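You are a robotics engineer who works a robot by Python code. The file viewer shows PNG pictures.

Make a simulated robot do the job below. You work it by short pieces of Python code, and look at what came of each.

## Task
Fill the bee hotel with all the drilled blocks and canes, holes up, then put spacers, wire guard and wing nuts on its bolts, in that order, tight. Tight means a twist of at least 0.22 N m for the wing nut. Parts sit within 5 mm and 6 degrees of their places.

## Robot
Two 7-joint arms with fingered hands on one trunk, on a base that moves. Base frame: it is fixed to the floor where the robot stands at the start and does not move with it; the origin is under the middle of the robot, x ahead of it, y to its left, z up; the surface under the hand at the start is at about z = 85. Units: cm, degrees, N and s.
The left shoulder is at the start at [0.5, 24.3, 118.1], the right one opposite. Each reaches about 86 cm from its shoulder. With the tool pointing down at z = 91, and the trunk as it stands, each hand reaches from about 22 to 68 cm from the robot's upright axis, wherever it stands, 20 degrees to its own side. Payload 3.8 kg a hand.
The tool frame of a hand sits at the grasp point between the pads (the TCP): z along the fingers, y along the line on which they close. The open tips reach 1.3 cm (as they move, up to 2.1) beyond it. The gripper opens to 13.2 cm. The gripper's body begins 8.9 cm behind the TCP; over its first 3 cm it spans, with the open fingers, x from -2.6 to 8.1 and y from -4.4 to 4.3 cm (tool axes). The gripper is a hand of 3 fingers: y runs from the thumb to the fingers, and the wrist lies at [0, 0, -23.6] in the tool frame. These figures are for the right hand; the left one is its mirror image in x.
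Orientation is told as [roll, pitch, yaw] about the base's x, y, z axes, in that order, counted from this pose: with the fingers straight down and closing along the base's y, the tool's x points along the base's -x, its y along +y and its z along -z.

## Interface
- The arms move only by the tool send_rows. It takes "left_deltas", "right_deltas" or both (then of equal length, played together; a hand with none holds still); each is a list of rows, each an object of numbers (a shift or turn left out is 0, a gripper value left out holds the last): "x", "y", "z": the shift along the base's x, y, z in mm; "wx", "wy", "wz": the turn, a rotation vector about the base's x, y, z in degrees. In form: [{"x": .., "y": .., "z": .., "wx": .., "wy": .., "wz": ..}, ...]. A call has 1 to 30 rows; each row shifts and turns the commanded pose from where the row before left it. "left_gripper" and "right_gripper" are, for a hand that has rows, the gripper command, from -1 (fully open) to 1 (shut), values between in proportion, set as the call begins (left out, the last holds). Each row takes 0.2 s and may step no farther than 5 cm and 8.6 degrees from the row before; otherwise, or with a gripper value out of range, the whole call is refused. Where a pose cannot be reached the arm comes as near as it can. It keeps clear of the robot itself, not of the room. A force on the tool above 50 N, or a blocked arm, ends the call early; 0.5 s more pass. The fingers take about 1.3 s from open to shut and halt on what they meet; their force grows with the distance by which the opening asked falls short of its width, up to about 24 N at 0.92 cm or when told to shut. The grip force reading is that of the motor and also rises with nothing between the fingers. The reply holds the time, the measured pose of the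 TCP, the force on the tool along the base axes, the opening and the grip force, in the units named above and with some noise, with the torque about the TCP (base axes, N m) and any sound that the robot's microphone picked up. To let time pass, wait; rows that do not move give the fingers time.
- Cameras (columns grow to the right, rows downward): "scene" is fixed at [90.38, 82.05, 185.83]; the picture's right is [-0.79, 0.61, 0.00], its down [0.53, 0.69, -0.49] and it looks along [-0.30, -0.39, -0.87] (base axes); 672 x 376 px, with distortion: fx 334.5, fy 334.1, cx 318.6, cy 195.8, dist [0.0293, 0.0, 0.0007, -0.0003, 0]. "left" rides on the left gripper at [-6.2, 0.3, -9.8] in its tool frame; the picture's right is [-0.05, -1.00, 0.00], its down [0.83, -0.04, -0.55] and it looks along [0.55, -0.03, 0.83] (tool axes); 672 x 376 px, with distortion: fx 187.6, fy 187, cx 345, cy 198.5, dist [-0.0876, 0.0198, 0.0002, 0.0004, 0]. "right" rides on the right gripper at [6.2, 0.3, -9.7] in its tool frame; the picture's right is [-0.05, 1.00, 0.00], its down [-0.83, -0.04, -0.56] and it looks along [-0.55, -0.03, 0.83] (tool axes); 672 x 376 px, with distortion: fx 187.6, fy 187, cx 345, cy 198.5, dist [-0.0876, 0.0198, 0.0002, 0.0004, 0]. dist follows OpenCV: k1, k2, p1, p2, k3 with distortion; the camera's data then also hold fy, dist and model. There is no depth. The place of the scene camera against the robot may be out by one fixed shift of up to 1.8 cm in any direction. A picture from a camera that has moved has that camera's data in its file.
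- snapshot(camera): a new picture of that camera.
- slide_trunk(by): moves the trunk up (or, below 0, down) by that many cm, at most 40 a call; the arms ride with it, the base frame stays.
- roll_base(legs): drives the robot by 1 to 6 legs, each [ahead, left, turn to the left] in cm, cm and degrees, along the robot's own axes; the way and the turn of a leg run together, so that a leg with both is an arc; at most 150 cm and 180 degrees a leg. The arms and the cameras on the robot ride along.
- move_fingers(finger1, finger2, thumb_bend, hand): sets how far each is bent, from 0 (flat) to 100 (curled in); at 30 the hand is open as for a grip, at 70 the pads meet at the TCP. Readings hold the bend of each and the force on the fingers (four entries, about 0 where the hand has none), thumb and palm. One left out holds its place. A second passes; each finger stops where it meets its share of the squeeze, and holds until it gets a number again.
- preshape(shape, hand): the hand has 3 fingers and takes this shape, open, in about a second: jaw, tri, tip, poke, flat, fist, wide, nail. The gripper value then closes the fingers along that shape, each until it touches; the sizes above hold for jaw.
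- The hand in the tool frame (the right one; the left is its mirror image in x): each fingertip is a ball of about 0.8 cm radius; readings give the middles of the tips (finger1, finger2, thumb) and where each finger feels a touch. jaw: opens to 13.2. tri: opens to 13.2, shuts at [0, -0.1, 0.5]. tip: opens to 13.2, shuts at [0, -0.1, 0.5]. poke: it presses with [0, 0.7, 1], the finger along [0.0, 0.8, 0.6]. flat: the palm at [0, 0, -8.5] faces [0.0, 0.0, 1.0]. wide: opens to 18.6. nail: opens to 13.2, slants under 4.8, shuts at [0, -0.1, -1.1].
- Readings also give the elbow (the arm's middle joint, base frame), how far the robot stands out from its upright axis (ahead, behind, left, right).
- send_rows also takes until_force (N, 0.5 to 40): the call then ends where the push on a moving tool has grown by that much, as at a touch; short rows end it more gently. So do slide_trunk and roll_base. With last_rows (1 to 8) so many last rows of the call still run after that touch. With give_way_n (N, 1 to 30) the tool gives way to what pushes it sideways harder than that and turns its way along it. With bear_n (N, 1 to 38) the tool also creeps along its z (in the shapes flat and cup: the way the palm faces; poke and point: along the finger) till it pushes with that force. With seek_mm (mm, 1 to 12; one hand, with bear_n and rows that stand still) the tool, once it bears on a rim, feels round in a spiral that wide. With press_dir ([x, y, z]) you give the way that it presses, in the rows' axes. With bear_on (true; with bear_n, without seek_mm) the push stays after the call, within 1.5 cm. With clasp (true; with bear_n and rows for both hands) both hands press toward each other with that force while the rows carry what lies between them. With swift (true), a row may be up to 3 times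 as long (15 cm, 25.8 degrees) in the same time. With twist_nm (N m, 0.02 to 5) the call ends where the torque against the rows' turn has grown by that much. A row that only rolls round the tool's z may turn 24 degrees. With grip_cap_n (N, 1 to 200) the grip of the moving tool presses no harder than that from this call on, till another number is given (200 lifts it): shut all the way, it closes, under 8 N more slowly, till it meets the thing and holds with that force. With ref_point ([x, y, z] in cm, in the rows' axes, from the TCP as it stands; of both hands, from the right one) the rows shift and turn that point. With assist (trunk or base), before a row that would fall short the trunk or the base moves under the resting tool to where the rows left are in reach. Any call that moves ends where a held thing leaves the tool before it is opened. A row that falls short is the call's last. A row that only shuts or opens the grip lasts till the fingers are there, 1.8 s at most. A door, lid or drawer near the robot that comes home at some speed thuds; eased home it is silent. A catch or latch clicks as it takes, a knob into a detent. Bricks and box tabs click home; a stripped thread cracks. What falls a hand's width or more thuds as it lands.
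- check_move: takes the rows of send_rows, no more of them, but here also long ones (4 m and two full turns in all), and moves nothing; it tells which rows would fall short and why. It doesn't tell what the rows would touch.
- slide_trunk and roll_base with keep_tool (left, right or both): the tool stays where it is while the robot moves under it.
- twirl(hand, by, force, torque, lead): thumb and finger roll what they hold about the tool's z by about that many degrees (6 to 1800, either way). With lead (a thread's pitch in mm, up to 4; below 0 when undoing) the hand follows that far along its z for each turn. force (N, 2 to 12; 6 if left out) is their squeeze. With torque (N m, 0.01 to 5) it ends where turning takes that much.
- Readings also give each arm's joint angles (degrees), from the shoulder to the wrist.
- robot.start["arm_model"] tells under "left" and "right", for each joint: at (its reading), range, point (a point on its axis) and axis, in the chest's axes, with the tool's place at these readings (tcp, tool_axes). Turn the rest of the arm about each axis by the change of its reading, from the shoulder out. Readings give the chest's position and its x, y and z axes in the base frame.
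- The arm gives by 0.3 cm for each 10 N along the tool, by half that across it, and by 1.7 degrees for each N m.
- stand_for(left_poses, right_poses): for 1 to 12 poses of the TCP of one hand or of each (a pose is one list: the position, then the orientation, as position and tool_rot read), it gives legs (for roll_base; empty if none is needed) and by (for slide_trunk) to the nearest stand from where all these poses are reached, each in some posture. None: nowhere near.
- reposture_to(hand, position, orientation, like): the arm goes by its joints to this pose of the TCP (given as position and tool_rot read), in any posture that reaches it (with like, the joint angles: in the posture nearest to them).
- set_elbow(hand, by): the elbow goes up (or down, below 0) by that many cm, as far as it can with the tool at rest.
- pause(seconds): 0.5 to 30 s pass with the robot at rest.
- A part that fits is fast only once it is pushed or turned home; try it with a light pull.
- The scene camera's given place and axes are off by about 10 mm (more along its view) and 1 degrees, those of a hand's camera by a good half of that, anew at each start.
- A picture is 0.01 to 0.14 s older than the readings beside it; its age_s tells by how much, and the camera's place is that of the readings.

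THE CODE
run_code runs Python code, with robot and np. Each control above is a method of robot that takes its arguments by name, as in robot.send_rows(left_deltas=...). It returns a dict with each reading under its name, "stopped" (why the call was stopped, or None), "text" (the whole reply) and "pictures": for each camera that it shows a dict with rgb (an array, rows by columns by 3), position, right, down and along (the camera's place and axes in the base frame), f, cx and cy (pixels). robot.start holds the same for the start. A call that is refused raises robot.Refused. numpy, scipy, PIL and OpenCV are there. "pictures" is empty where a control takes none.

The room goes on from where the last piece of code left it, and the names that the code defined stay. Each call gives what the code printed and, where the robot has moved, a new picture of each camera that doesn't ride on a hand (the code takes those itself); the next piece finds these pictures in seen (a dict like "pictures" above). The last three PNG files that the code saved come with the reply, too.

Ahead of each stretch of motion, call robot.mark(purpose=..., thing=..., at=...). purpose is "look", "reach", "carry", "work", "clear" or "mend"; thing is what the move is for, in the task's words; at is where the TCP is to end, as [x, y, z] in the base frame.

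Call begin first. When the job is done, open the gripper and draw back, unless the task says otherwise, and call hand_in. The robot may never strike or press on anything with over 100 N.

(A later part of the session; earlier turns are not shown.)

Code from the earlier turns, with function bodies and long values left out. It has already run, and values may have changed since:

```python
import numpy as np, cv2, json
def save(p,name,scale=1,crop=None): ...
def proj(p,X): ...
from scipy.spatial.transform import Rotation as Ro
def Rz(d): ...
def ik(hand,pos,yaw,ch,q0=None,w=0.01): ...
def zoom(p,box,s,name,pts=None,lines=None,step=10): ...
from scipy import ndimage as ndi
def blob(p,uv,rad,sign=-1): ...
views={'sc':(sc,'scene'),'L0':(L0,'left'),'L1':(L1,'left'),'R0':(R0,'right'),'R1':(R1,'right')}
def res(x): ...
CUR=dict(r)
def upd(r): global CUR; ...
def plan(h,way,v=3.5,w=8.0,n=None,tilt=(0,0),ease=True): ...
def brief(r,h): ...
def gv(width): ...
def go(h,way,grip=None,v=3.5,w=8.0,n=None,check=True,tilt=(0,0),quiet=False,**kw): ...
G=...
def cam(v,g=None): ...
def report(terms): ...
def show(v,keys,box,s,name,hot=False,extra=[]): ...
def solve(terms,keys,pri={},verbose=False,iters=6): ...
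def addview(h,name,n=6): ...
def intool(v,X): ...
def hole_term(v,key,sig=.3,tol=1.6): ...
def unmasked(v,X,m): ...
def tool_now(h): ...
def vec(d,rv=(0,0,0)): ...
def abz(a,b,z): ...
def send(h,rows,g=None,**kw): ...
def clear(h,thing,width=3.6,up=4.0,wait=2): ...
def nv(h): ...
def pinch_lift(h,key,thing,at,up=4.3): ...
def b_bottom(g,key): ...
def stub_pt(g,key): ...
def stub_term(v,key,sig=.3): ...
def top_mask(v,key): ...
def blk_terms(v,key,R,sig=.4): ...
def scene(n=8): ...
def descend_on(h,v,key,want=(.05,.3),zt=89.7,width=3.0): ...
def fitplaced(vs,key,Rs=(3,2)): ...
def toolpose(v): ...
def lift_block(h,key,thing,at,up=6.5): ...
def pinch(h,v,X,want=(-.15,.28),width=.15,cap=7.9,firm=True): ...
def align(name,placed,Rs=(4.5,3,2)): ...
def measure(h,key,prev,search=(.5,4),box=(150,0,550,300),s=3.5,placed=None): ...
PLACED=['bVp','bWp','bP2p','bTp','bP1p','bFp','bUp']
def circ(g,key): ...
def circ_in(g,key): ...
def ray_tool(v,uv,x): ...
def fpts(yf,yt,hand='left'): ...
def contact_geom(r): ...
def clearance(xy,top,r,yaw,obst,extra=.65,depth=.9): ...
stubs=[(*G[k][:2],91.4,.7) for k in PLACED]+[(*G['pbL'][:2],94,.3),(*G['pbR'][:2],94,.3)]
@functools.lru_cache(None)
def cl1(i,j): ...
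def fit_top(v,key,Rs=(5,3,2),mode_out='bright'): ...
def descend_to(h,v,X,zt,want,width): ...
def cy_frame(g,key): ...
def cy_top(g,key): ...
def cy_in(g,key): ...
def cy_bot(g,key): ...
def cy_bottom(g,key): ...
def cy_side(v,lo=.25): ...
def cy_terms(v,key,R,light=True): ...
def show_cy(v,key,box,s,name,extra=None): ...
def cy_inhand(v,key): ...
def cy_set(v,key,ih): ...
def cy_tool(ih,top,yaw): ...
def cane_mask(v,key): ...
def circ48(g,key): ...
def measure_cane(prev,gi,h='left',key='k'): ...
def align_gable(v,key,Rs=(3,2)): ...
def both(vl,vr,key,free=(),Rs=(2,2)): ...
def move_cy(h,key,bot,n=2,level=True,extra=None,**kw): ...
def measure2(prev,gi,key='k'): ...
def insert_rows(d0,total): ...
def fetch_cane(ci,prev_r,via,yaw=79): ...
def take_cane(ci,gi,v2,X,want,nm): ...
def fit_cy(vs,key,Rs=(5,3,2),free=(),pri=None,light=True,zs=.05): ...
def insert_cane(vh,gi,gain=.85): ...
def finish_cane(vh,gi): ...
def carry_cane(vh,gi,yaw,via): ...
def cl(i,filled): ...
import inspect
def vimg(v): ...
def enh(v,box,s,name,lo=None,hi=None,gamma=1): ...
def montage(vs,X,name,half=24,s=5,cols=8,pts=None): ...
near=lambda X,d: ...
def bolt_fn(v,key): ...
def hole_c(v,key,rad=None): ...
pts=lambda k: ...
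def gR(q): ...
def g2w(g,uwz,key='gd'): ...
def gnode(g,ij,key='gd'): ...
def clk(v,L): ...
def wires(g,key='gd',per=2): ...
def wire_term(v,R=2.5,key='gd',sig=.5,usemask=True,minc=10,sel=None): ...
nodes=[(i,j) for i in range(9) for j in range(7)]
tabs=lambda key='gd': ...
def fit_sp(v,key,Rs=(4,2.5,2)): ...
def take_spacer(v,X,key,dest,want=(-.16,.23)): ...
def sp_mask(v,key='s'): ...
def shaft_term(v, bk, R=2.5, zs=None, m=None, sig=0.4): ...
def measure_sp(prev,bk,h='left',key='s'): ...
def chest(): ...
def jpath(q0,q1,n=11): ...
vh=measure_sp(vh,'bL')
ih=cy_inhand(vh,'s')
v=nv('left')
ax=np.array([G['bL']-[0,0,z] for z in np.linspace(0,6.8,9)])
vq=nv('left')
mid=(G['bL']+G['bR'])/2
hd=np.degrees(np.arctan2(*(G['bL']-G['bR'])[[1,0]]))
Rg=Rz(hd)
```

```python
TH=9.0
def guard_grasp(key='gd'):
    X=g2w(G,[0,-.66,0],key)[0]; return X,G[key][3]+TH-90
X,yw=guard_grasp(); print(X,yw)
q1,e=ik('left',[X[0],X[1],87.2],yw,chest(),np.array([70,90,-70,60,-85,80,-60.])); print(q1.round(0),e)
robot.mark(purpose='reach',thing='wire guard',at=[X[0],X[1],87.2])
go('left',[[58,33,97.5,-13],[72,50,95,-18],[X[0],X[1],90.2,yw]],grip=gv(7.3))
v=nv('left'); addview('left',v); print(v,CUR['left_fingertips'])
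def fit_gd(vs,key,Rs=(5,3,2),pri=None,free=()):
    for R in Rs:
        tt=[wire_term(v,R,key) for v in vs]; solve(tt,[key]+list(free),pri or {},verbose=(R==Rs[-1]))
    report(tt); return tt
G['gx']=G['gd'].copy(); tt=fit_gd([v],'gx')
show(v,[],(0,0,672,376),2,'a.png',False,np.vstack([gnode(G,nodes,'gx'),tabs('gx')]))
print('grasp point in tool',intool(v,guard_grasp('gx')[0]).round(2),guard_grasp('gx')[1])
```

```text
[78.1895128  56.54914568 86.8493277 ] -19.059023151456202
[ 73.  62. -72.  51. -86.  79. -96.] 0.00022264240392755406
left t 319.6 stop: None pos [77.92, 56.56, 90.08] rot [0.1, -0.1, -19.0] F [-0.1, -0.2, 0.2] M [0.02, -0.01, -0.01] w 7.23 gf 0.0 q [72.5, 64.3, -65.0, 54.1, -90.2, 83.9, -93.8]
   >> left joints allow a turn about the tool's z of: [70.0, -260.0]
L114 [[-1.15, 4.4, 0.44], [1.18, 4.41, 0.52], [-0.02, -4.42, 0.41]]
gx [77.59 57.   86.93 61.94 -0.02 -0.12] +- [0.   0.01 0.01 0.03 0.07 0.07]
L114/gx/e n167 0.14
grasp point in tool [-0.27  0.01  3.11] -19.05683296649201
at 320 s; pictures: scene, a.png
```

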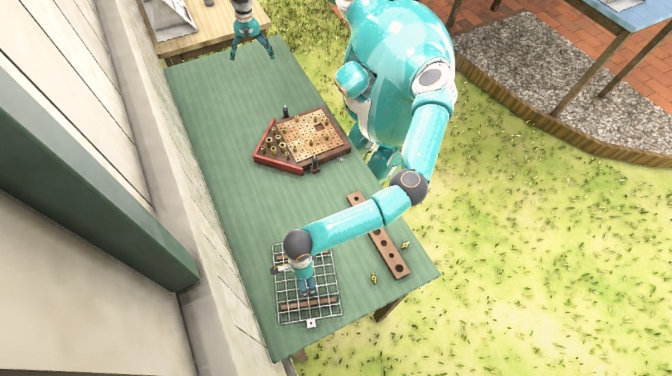

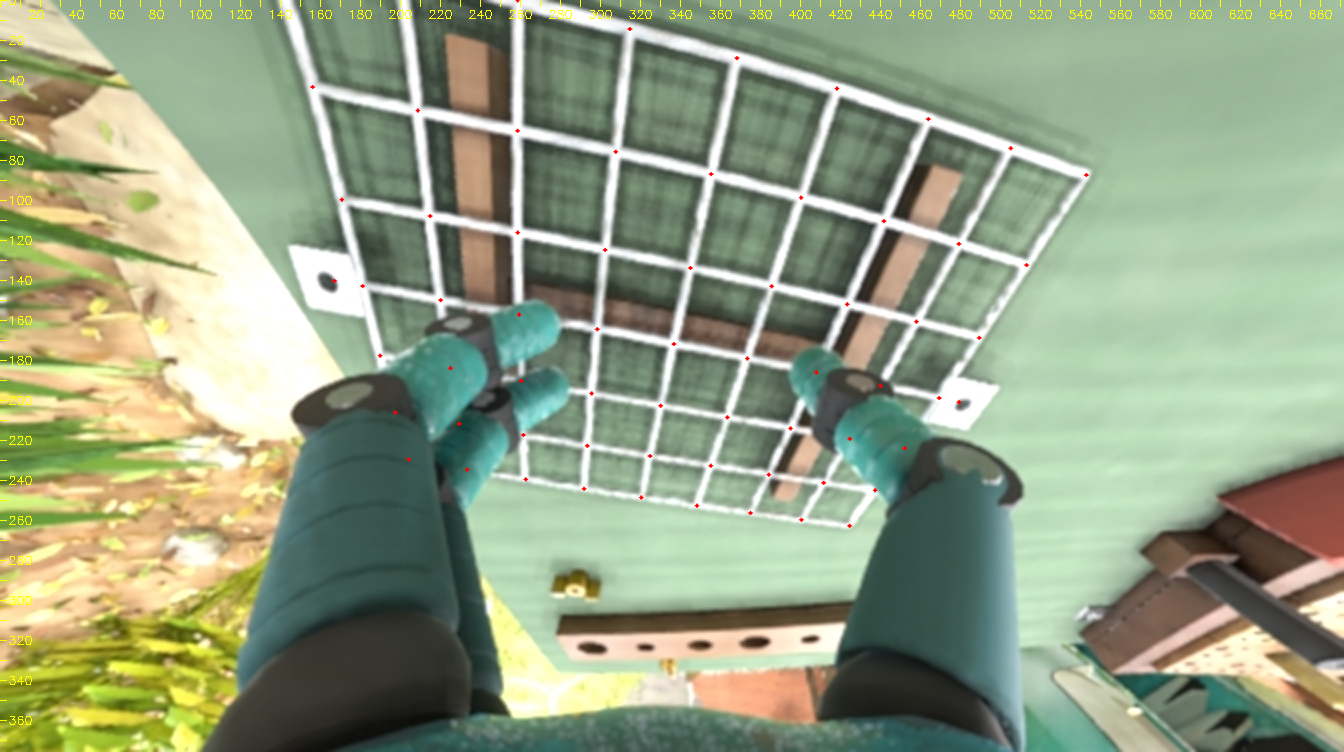

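```python
G['tab']=np.array([13.1,13.1,0.,0.,.15,.42])   # u+, u-, w+, w-, top z, radius
def tab_c(g,key,s_): t=g['tab']; return g2w(g,[[t[0],t[2],t[4]]] if s_>0 else [[-t[1],t[3],t[4]]],key)[0]
def tab_fn(s_):
    a=np.arange(20)*np.pi/10; N=np.c_[np.cos(a),np.sin(a),0*a]; T=np.c_[-np.sin(a),np.cos(a),0*a]
    def fn(g,key):
        R=gR(g[key]); return tab_c(g,key,s_)+N@R.T*g['tab'][5],T@R.T,N@R.T
    return fn
def tab_pt(v,key,s_):
    p=cam(v); X=tab_c(G,key,s_); uv=proj(p,X[None])[0]; sc_=max(np.linalg.norm(proj(p,X[None]+d)[0]-uv) for d in np.eye(3)[:2])
    m=blob(views[v][0],uv,sc_*.75); m=blob(views[v][0],m,sc_*.65); return dict(v=v,fn=lambda g:tab_c(g,key,s_)[None],m=m[None],n=None,sig=.3,key='tab%d'%s_)
L=[('L114','gx',1),('L114','gx',-1),('L84','gd',1),('L84','gd',-1),('L47','gd',-1),('L49','gd',-1),('L71','gd',1),('L78','gd',-1),('L31','gd',-1),('L29','gd',-1)]
for i in range(2):
    tt=[tab_pt(*x) for x in L]; solve(tt,['tab'],verbose=True); report(tt)
tips=lambda v:(lambda P_,T:P_+views[v][0]['tips']@T.T)(*toolpose(v))
def ball(v,c,r):
    d=c-cam(v)['position']; d/=np.linalg.norm(d); a=np.cross(d,[0,0,1]); a/=np.linalg.norm(a); b=np.cross(d,a); t=np.arange(24)*np.pi/12
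    return c+r*(np.outer(np.cos(t),a)+np.outer(np.sin(t),b))
ex=np.vstack([ball(v,c,.75) for c in tips(v)]+[tab_fn(s_)(G,'gx')[0][::2] for s_ in (1,-1)])
show(v,[],(135,110,305,220),8,'a.png',False,ex); show(v,[],(370,140,520,240),8,'b.png',False,ex)
```

```text
tab [13.   13.07 -0.02 -0.01  0.25  0.42] +- [ 0.02  0.02  0.02  0.02  0.02 31.62]
L114/tab1/p n2 0.40; L114/tab-1/p n2 0.31; L84/tab1/p n2 0.08; L84/tab-1/p n2 0.14; L47/tab-1/p n2 0.17; L49/tab-1/p n2 0.07; L71/tab1/p n2 0.28; L78/tab-1/p n2 0.19; L31/tab-1/p n2 8.36; L29/tab-1/p n2 5.14
tab [13.   13.06 -0.02 -0.01  0.25  0.42] +- [ 0.02  0.02  0.02  0.02  0.02 31.62]
L114/tab1/p n2 0.38; L114/tab-1/p n2 0.27; L84/tab1/p n2 0.07; L84/tab-1/p n2 0.14; L47/tab-1/p n2 0.18; L49/tab-1/p n2 0.05; L71/tab1/p n2 0.28; L78/tab-1/p n2 0.10; L31/tab-1/p n2 8.44; L29/tab-1/p n2 5.13
at 320 s; pictures: a.png, b.png
```

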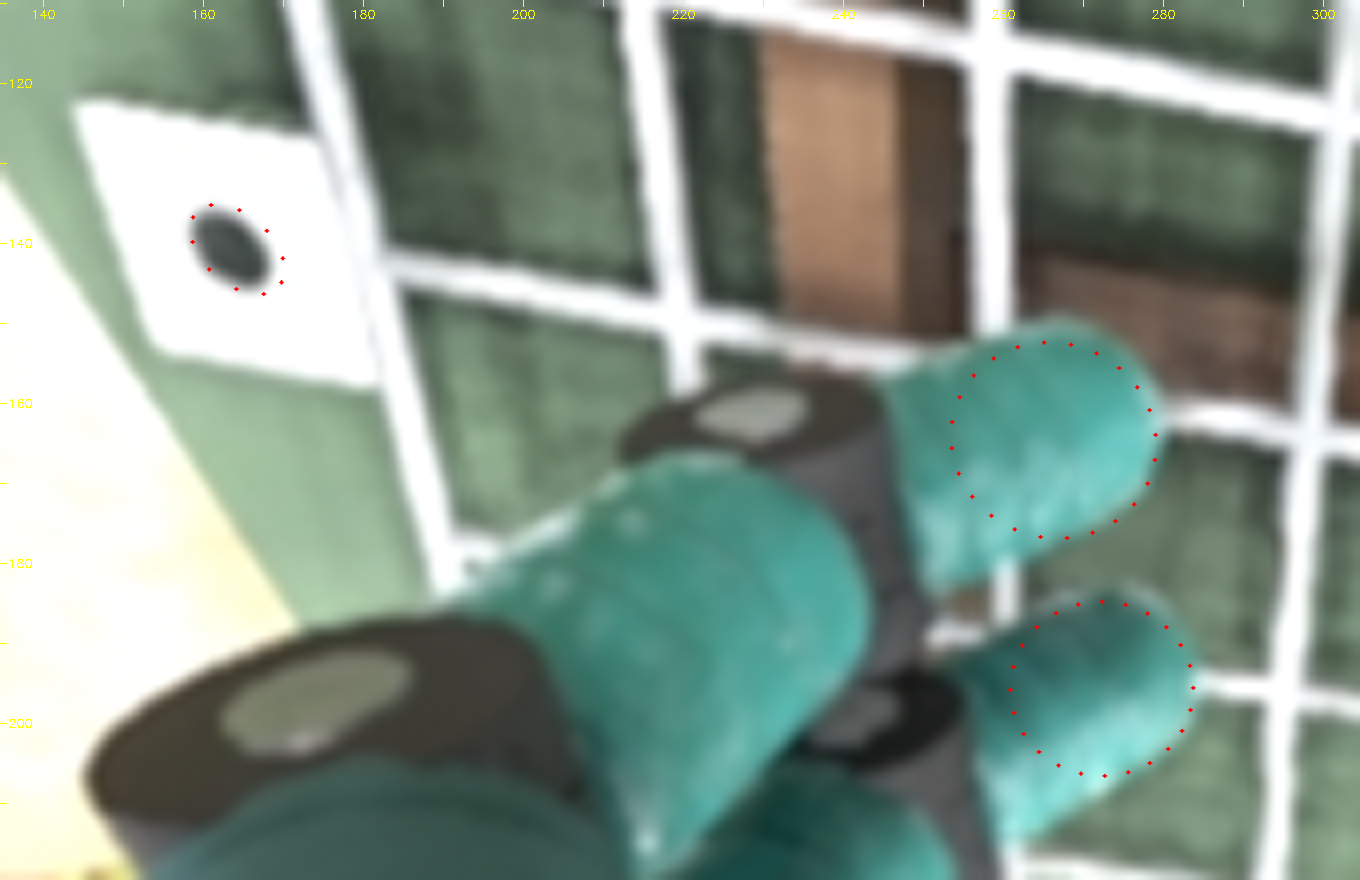

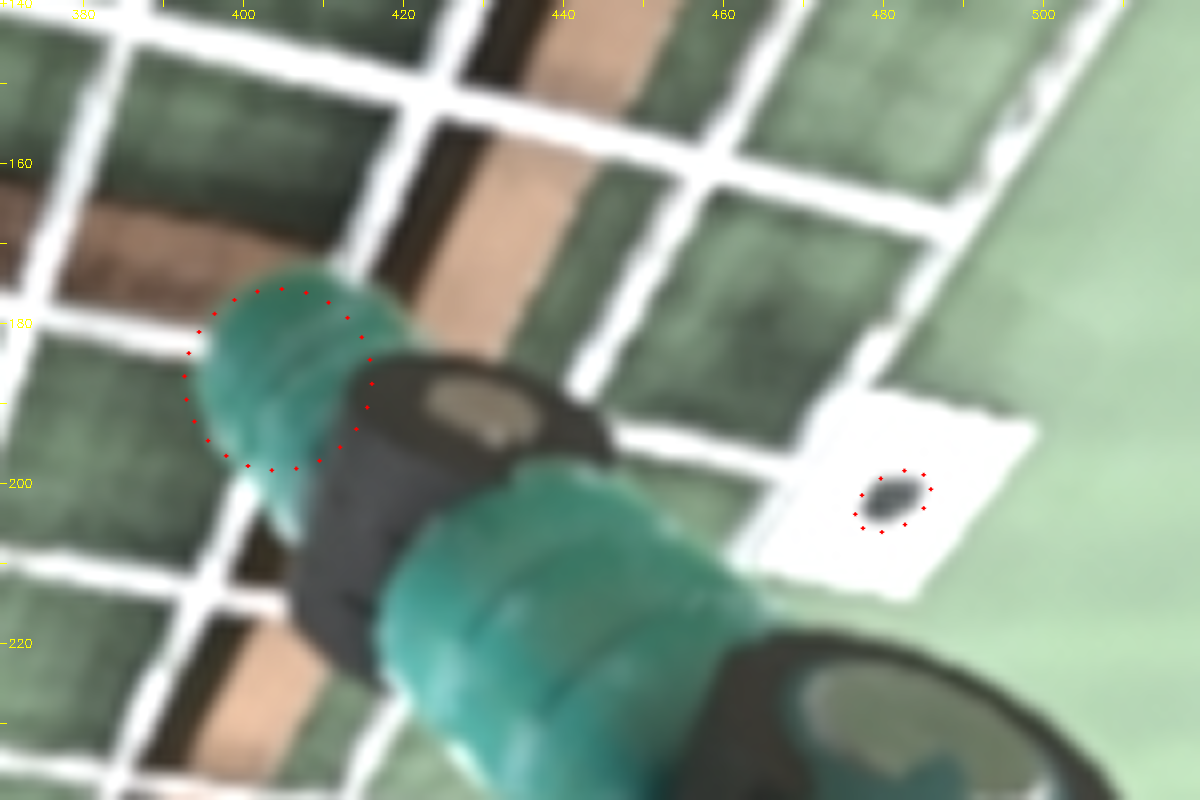

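```python
def to_grasp(v,zt,want=(-.1,-.08)):
    s=intool(v,guard_grasp('gx')[0]); p,T=tool_now('left'); d=T@np.array([s[0]-want[0],s[1]-want[1],0]); d[2]=-(s[2]-zt); return d
def regd(prev,h='left',inhand=False):
    v=nv(h); addview(h,v); fit_gd([v],'gx',Rs=(4,3,2)); print(v,'grasp point in tool',intool(v,guard_grasp('gx')[0]).round(2),'yaw',round(guard_grasp('gx')[1],1)); return v
d=to_grasp(v,1.7); print(d)
send('left',[vec([d[0]*.5,d[1]*.5,d[2]*.4]),vec([d[0]*.5,d[1]*.5,d[2]*.4]),vec([0,0,d[2]*.2])])
v=regd(v)
Rg=gR(G['gx']); P_,T=toolpose(v); print('tips in guard frame',((P_+(views[v][0]['tips']+[-.1,-.08,0])@T.T-G['gx'][:3])@Rg).round(2))
```

```text
[ 0.184722    0.02757567 -1.40566788]
left t 320.5 stop: None pos [78.34, 56.71, 88.52] rot [0.2, -0.1, -18.9] F [0.9, 0.1, 0.2] M [-0.02, 0.03, -0.03] w 7.23 gf 0.0 q [71.7, 62.8, -65.3, 52.1, -90.6, 82.5, -94.6]
   >> left joints allow a turn about the tool's z of: [70.0, -260.0]
gx [77.64 56.95 86.91 61.88  0.02 -0.02] +- [0.   0.   0.01 0.03 0.06 0.05]
L115/gx/e n167 0.19
L115 grasp point in tool [-0.02 -0.12  1.62] yaw -19.1
tips in guard frame [[ 4.57 -1.16  1.2 ]
 [ 4.21  1.15  1.13]
 [-4.31 -1.47  1.18]]
at 321 s; pictures: scene
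```

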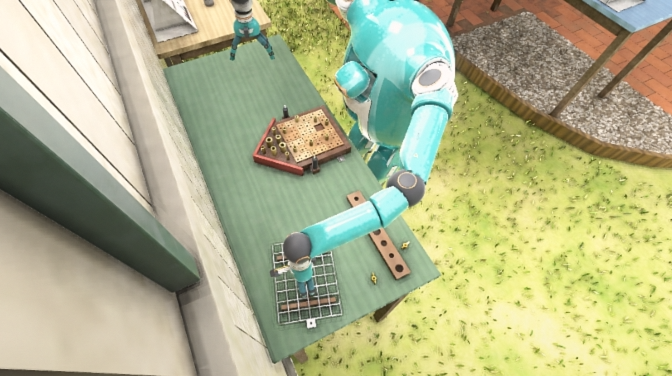

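```python
r=send('left',[vec([0,0,-.3]),vec([0,0,-.4]),vec([0,0,-.35]),vec([0,0,-.22])],until_force=3)
v=regd(v)
Rg=gR(G['gx']); P_,T=toolpose(v); print('tips in guard frame',((P_+(views[v][0]['tips']+[-.1,-.08,0])@T.T-G['gx'][:3])@Rg).round(2)); print(CUR['left_finger forces'])
zoom(views[v][0],(100,90,540,280),3,'a.png')
```

```text
left t 321.7 stop: None pos [78.28, 56.69, 87.35] rot [0.2, -0.1, -18.9] F [-0.3, 0.1, -0.5] M [0.0, -0.04, 0.02] w 7.23 gf 0.1 q [70.8, 61.9, -65.5, 51.1, -90.8, 81.3, -95.1]
   >> left joints allow a turn about the tool's z of: [70.0, -260.0]
gx [77.66 56.96 86.84 61.87 -0.07 -0.12] +- [0.   0.   0.01 0.03 0.05 0.05]
L116/gx/e n160 0.20
L116 grasp point in tool [ 0.01 -0.15  0.43] yaw -19.1
tips in guard frame [[ 4.61 -1.18  0.02]
 [ 4.25  1.12 -0.05]
 [-4.27 -1.49 -0.01]]
[0.1, 0.0, 0.0, 0.0, 0.1, 0.0]
at 322 s; pictures: scene, a.png
```

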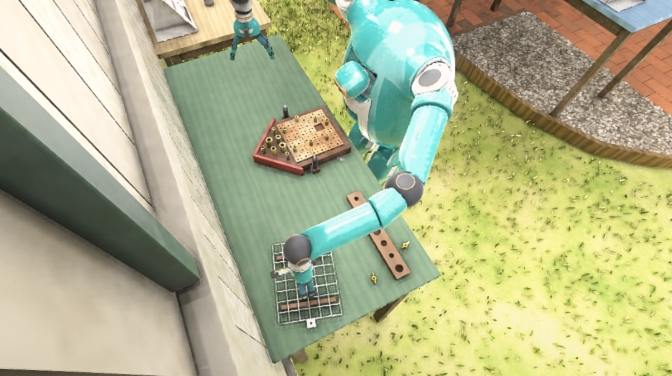

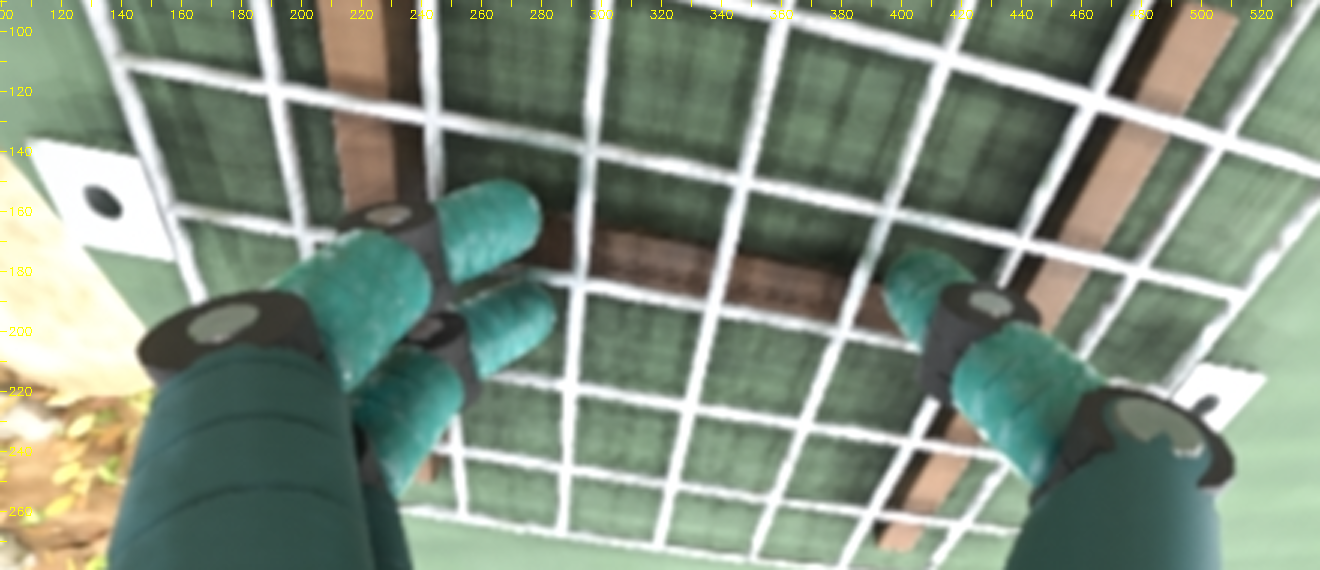

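```python
send('left',[vec([0,0,-.15])]+[{}]*4,1,grip_cap_n=7.9); print(CUR['left_fingertips'],CUR['left_finger forces'],CUR.get('left_touch'))
v=regd(v)
Rg=gR(G['gx']); P_,T=toolpose(v); print('tips in guard frame',((P_+(views[v][0]['tips']+[-.1,-.08,0])@T.T-G['gx'][:3])@Rg).round(2))
zoom(views[v][0],(100,90,540,280),3,'a.png')
```

```text
left t 323.1 stop: None pos [78.24, 56.57, 87.25] rot [0.3, -0.1, -19.0] F [-0.4, -0.1, -0.1] M [0.02, 0.0, -0.04] w 6.03 gf 8.0 q [70.7, 61.8, -65.5, 50.9, -90.8, 81.1, -95.2]
   >> left joints allow a turn about the tool's z of: [70.0, -260.0]
[[-1.13, 3.48, 0.55], [1.16, 3.88, 0.55], [0.0, -3.95, 0.34]] [3.0, 3.6, 0.1, 0.0, 6.8, 0.0] [[-1.06, 2.91, 0.46], [1.17, 3.34, 0.54], [-0.07, -3.4, 0.39]]
gx [77.57 56.87 86.96 62.08 -0.    0.02] +- [0.   0.01 0.01 0.03 0.05 0.05]
L117/gx/e n154 0.25
L117 grasp point in tool [-0.01 -0.2   0.22] yaw -18.9
tips in guard frame [[ 3.75 -1.3  -0.31]
 [ 3.78  1.02 -0.31]
 [-3.77 -1.36 -0.15]]
at 323 s; pictures: scene, a.png
```

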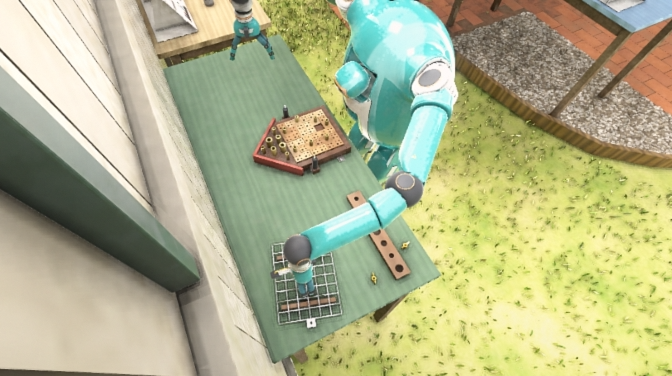

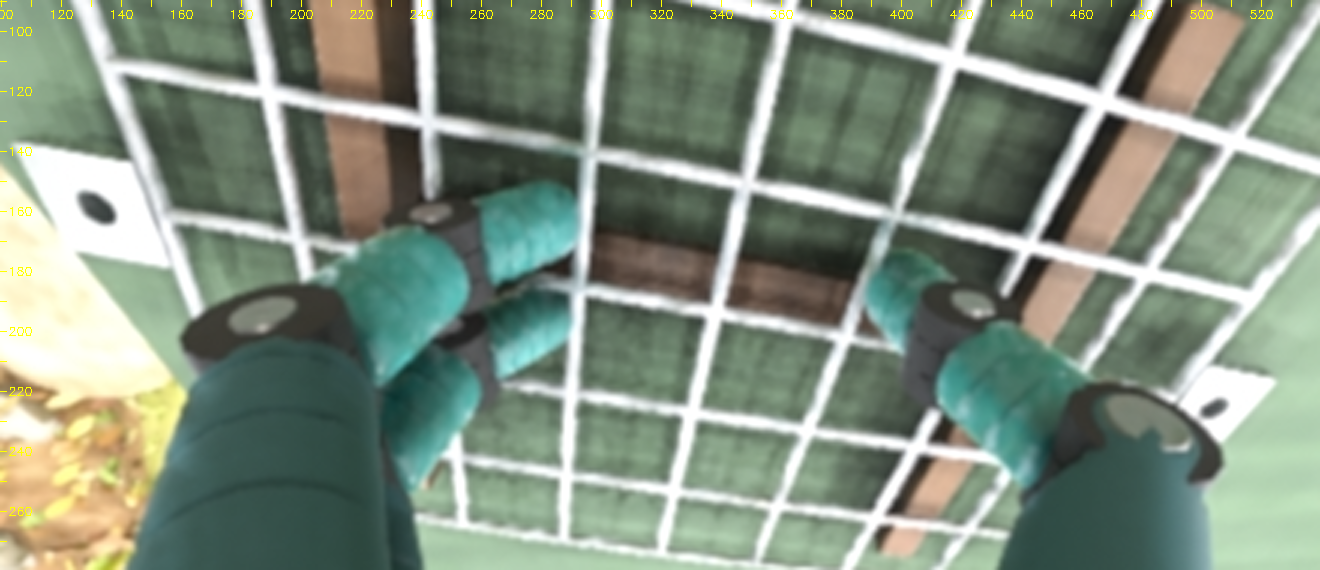

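```python
def gd_inhand(v,key='gx'):
    P_,T=toolpose(v); return T.T@(G[key][:3]-P_),T.T@gR(G[key])
def gd_from(o,R):
    rv=np.cross([0,0,1],R[:,2]); Rt=Ro.from_rotvec(rv).as_matrix(); R0=Rt.T@R
    return np.r_[o,np.degrees(np.arctan2(R0[1,0],R0[0,0])),np.degrees(rv[:2])]
def gd_set(v,ih,key='gx'):
    P_,T=toolpose(v); G[key]=gd_from(P_+T@ih[0],T@ih[1])
ihg=gd_inhand(v)
robot.mark(purpose='carry',thing='wire guard',at=[49.8,13.3,92.5])
send('left',[{}]+[vec([0,0,d]) for d in (.3,.6,1.0,1.3,1.0)],1,grip_cap_n=12); print(CUR['left_fingertips'],CUR['left_finger forces'])
v=nv('left'); addview('left',v); gd_set(v,ihg); fit_gd([v],'gx',Rs=(6,4,3,2)); ih2=gd_inhand(v)
print('in hand before',ihg[0].round(2),'now',ih2[0].round(2),'turn',np.degrees(Ro.from_matrix(ih2[1]@ihg[1].T).as_rotvec()).round(1))
show(v,[],(0,0,672,376),2,'a.png',False,np.vstack([gnode(G,nodes,'gx')]+[tab_fn(s_)(G,'gx')[0][::4] for s_ in (1,-1)]))
```

```text
left t 324.7 stop: None pos [78.28, 56.66, 91.42] rot [0.3, -0.2, -18.9] F [0.1, -0.3, -1.5] M [-0.03, -0.01, -0.02] w 5.91 gf 12.0 q [73.9, 64.2, -64.9, 53.1, -90.3, 85.2, -94.3]
   >> left joints allow a turn about the tool's z of: [70.0, -260.0]
[[-1.13, 3.48, 0.55], [1.2, 3.78, 0.47], [0.0, -3.95, 0.34]] [6.1, 5.6, 0.2, 0.0, 11.2, 0.0]
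gx [77.64 56.75 91.03 62.66 -0.62 -3.2 ] +- [0.   0.   0.01 0.03 0.05 0.05]
L118/gx/e n151 0.23
in hand before [ 0.65 -0.09  0.22] now [ 0.64 -0.11  0.29] turn [-0.4 -3.1 -0.5]
at 325 s; pictures: scene, a.png
```

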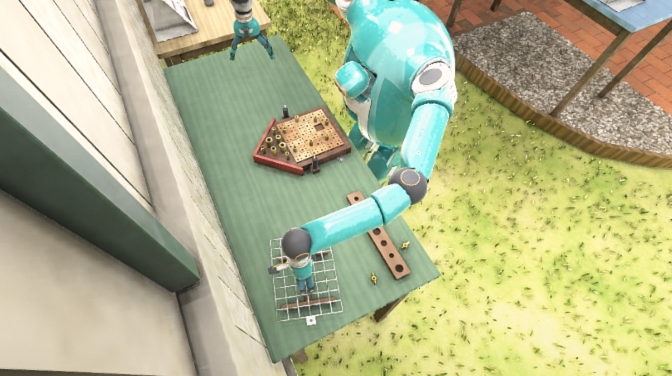

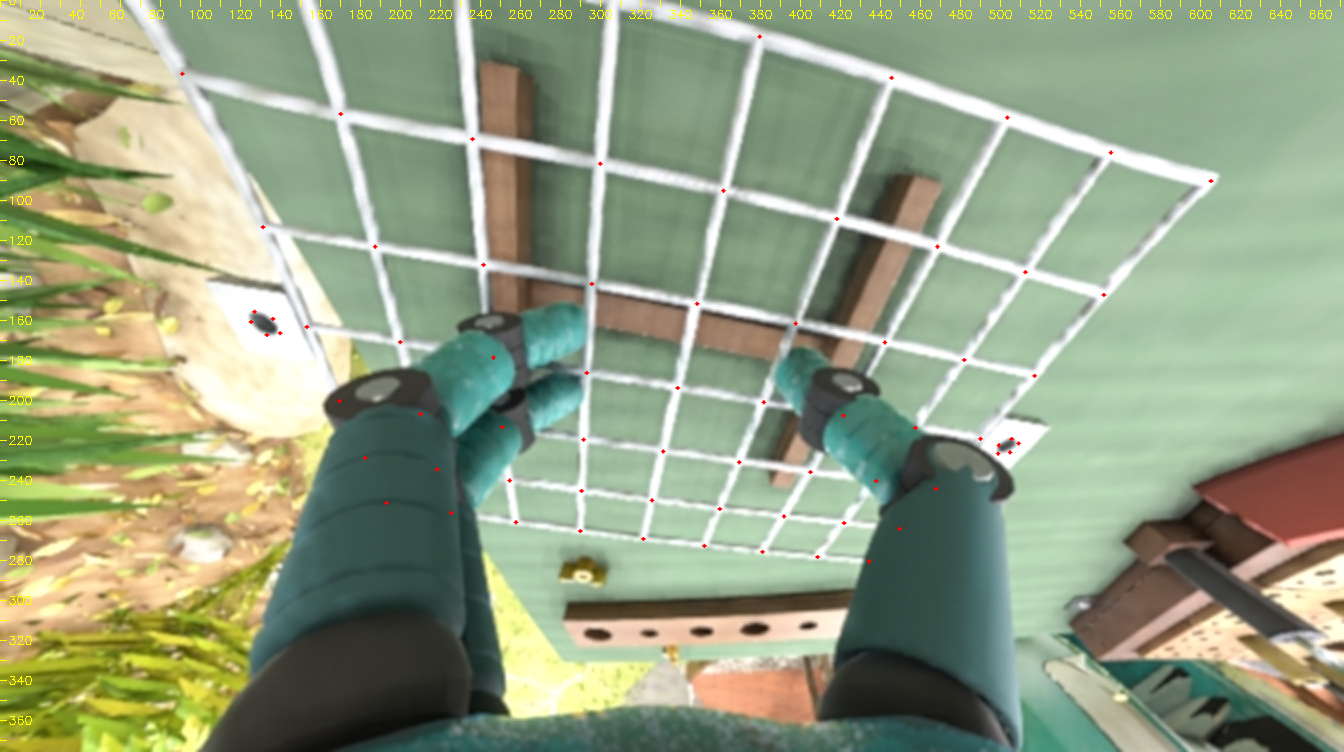

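```python
def gd_tool(ih,centre,hd):
    T=Rz(hd)@ih[1].T; p=np.array(centre)-T@ih[0]
    rv=np.cross([0,0,-1],T[:,2]); Rt=Ro.from_rotvec(rv).as_matrix(); T0=Rt.T@T; yaw=np.degrees(np.arctan2(-T0[1,0],-T0[0,0]))
    return [*p,yaw],tuple(np.degrees(rv[:2]))
def measure_gd(prev,h='left'):
    ih=gd_inhand(prev); v=nv(h); addview(h,v); gd_set(v,ih); fit_gd([v],'gx',Rs=(6,4,3,2)); ih2=gd_inhand(v)
    print('in hand',ih2[0].round(2),'turn',np.degrees(Ro.from_matrix(ih2[1]@ih[1].T).as_rotvec()).round(1))
    m=np.zeros((376,672),np.uint8); p=cam(v)
    for i in range(9):
        uv=proj(p,gnode(G,[(i,j) for j in np.linspace(0,6,13)],'gx')); cv2.polylines(m,[np.round(uv).astype(np.int32)],False,1,7)
    for j in range(7):
        uv=proj(p,gnode(G,[(i,j) for i in np.linspace(0,8,17)],'gx')); cv2.polylines(m,[np.round(uv).astype(np.int32)],False,1,7)
    m=ndi.binary_dilation(m>0,iterations=2)
    for R in (3,2):
        tt=[]
        for k in PLACED:
            t=hole_term(v,k,.6,R); keep=unmasked(v,t['fn'](G),m) if len(t['m']) else np.zeros(0,bool)
            f=t['fn']; t['fn']=(lambda f,keep:lambda g:f(g)[keep])(f,keep); t['m']=t['m'][keep]; tt.append(t)
        solve(tt,['v'+v],verbose=(R==2))
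    report(tt); gd_set(v,ih2)
    for s_,b in ((1,'bL'),(-1,'bR')): print(b,'tab hole - tip',(tab_c(G,'gx',s_)-G[b]).round(2))
    print(v,'guard',G['gx'].round(2))
    ex=np.vstack([tab_fn(s_)(G,'gx')[0][::2] for s_ in (1,-1)]+[G[b]-[0,0,z] for b in ('bL','bR') for z in (0,.6,1.2,1.75)])
    for s_,nm in ((1,'a.png'),(-1,'b.png')):
        u=proj(cam(v),tab_c(G,'gx',s_)[None])[0]; show(v,[],(int(u[0])-45,int(u[1])-45,int(u[0])+45,int(u[1])+35),9,nm,False,ex)
    return v
w_,tl=gd_tool(ih2,[mid[0],mid[1]+.1,95.0],hd); print(np.round(w_,2),np.round(tl,1))
go('left',[[72,52,97.5,-16],[60,34,99.5,-8],[w_[0]+.8,w_[1]+2.5,98.3,w_[3]],w_],tilt=tl,v=3)
vg=measure_gd(v); save(views[vg][0],'c.png',2)
```

```text
[49.77 13.6  95.26 -2.11] [0.1 3.2]
left t 325.9 stop: stopped in row 5 (left hand): the held thing left the tool; the commanded pose is now the measured one pos [73.74, 53.41, 96.47] rot [0.3, 0.3, -17.1] F [-1.0, 0.4, -0.2] M [-0.04, 0.03, -0.01] w 2.7 gf 0.0 q [74.6, 73.5, -62.6, 74.9, -88.1, 89.9, -78.9]
   >> left joints allow a turn about the tool's z of: [90.0, -250.0]
   >> stopped in row 5 (left hand): the held thing left the tool; the commanded pose is now the measured one
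gx [73.18 53.81 96.58 62.28  2.56  9.36] +- [0.02 0.05 0.03 0.16 0.62 0.36]
L119/gx/e n11 0.23
in hand [ 0.46  0.23 -0.07] turn [ 0.9 12.5  2.1]
vL119 [ 0.04 -0.03  0.03 -0.03 -0.03  0.01] +- [0.07 0.05 0.06 0.06 0.05 0.05]
L119/bVp/p n8 0.20; L119/bWp/p n16 0.17; L119/bP2p/p n24 0.07; L119/bTp/p n14 0.06; L119/bP1p/p n4 0.64; L119/bFp/p n22 0.09; L119/bUp/p n28 0.12
bL tab hole - tip [27.73 39.13  2.51]
bR tab hole - tip [20.51 41.62  3.48]
L119 guard [73.2  53.83 96.56 62.32  2.55  9.35]
at 326 s; pictures: scene, a.png, b.png, c.png
```

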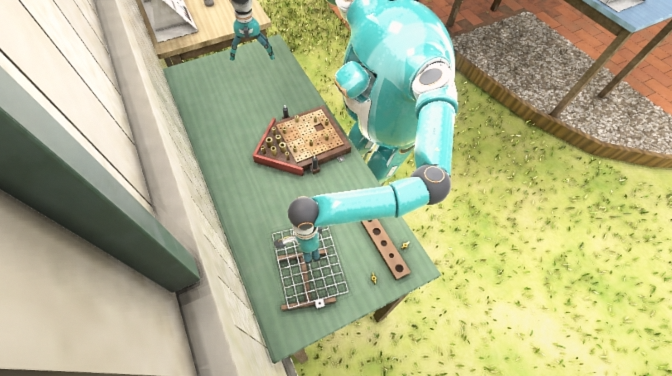

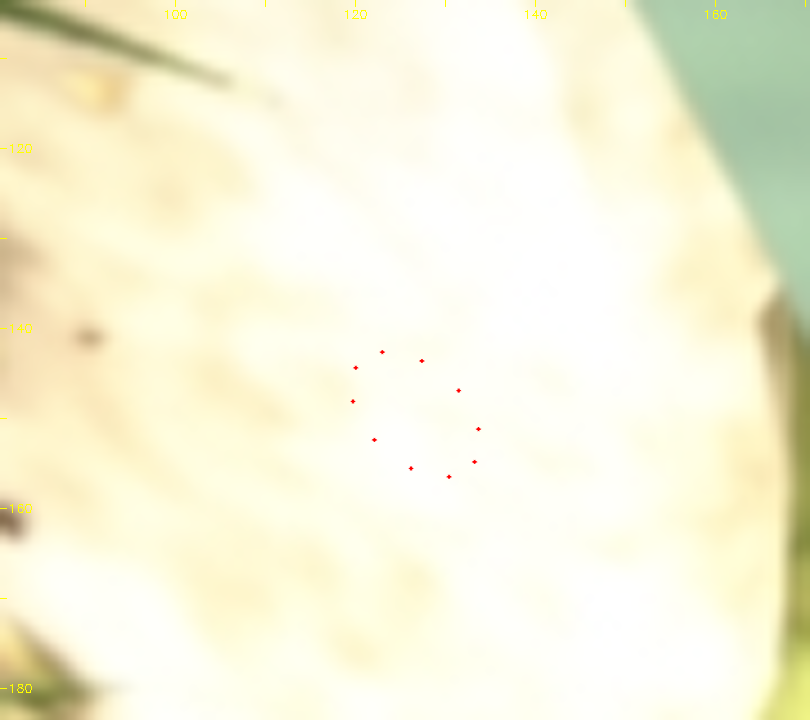

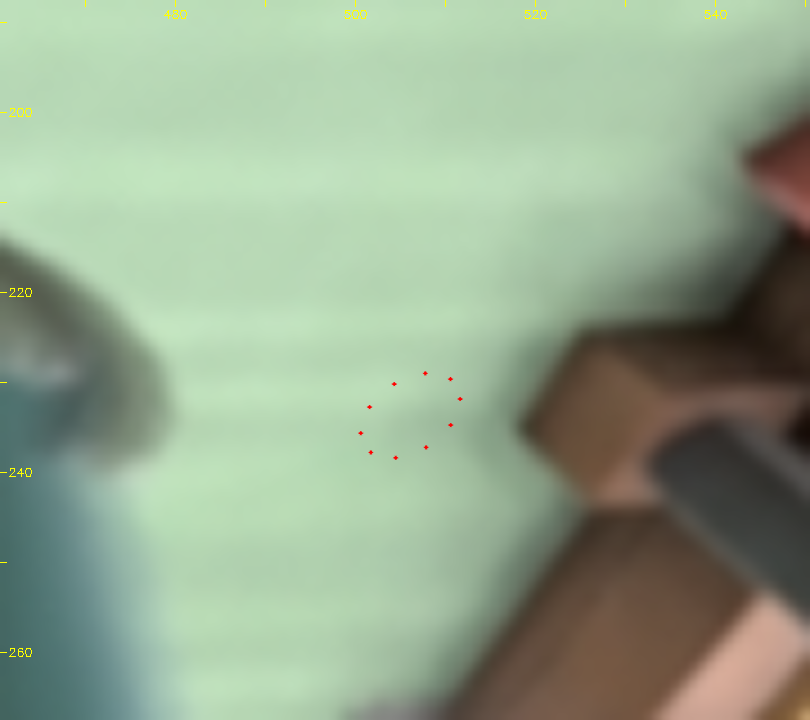

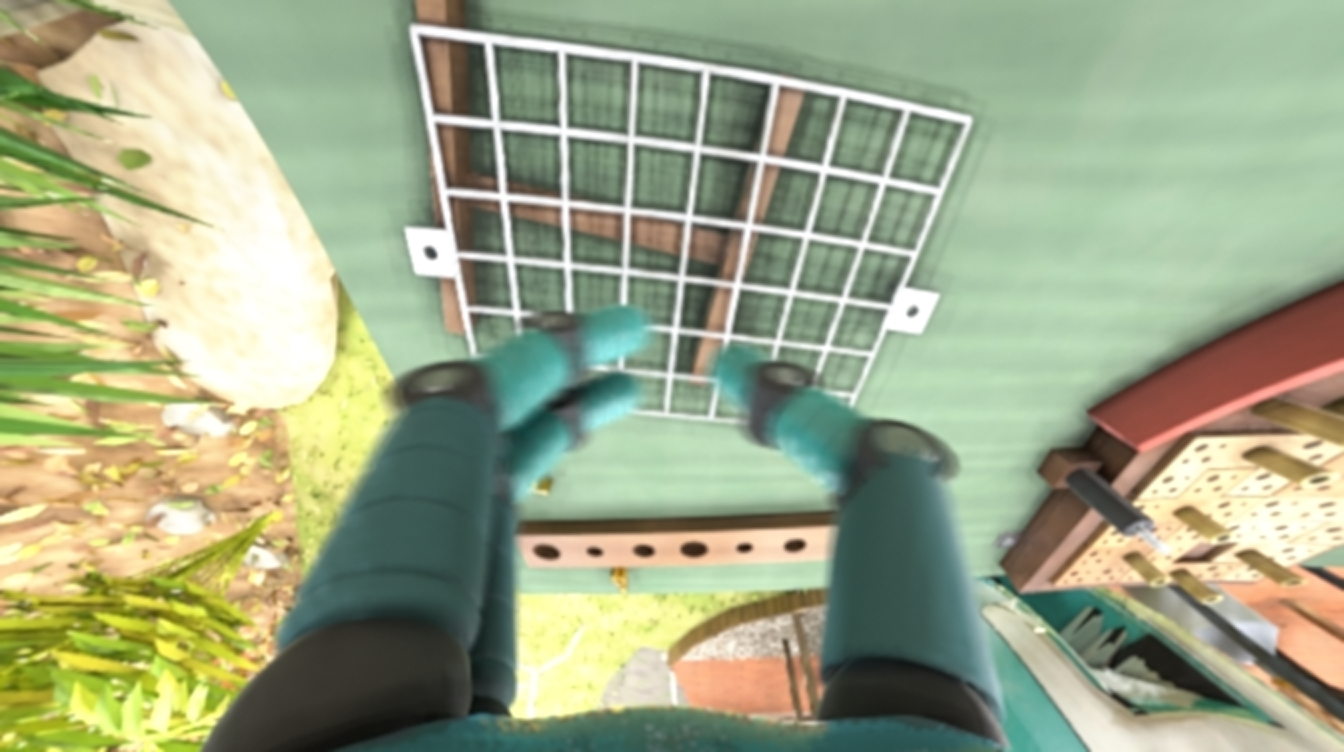

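```python
v=nv('left'); r=upd(robot.pause(seconds=.5)); brief(r,'left'); addview('left',v); print(v, r['text'][-300:])
G['gd0']=G['gd'].copy()
CL=[((8,6),(413/2,28/2)),((0,6),(970/2,120/2)),((8,5),(431/2,118/2)),((0,5),(939/2,191/2)),((4,6),(707/2,69/2)),((4,4),(690/2,217/2)),((8,4),(444/2,192/2)),((0,4),(914/2,255/2)),((4,0),(668/2,414/2))]
G['gx']=np.array([74.5,53.5,86.85,66,0,0.]); ij=np.array([a for a,b in CL])
t=dict(v=v,fn=lambda g:gnode(g,ij,'gx'),m=np.array([b for a,b in CL])-.5,n=None,sig=1.,key='gx'); solve([t],['gx'],verbose=True,iters=12); report([t])
fit_gd([v],'gx',Rs=(3,2,2))
show(v,[],(150,0,520,260),3,'a.png',False,np.vstack([gnode(G,nodes,'gx')]))
zoom(views['L117'][0],(150,130,310,250),8,'b.png'); zoom(views['L1'][0],(130,130,290,250),8,'c.png')
```

```text
left t 327.3 stop: None pos [73.75, 53.43, 96.53] rot [0.4, 0.2, -17.2] F [-0.4, 0.5, 0.0] M [-0.01, 0.02, -0.02] w 0.02 gf 12.1 q [74.6, 73.5, -62.7, 74.8, -88.1, 89.9, -79.0]
L120 1.2, -116.1]
right_elbow: [19.71, -34.74, 124.1]
trunk travel left (down, up): [-48.1, 0.1]
robot x, y, heading: [14.96, 20.37, -10.6]
stands out: [60.5, 28.0, 55.7, 60.5]
chest position: [13.48, 20.69, 118.23]
chest axes: [[0.9754, -0.1805, -0.1268], [0.182, 0.9833, 0.0], [0.1246, -0.0231, 0.9919]]
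gx [73.97 53.35 86.6  68.85  0.56 -0.8 ] +- [0.03 0.05 0.09 0.15 0.56 0.74]
L120/gx/p n18 0.28
gx [73.98 53.38 86.73 68.78  0.41 -0.23] +- [0.01 0.01 0.01 0.04 0.12 0.15]
gx [73.98 53.38 86.73 68.78  0.41 -0.23] +- [0.01 0.01 0.01 0.04 0.12 0.15]
L120/gx/e n158 0.15
at 327 s; pictures: scene, a.png, b.png, c.png
```

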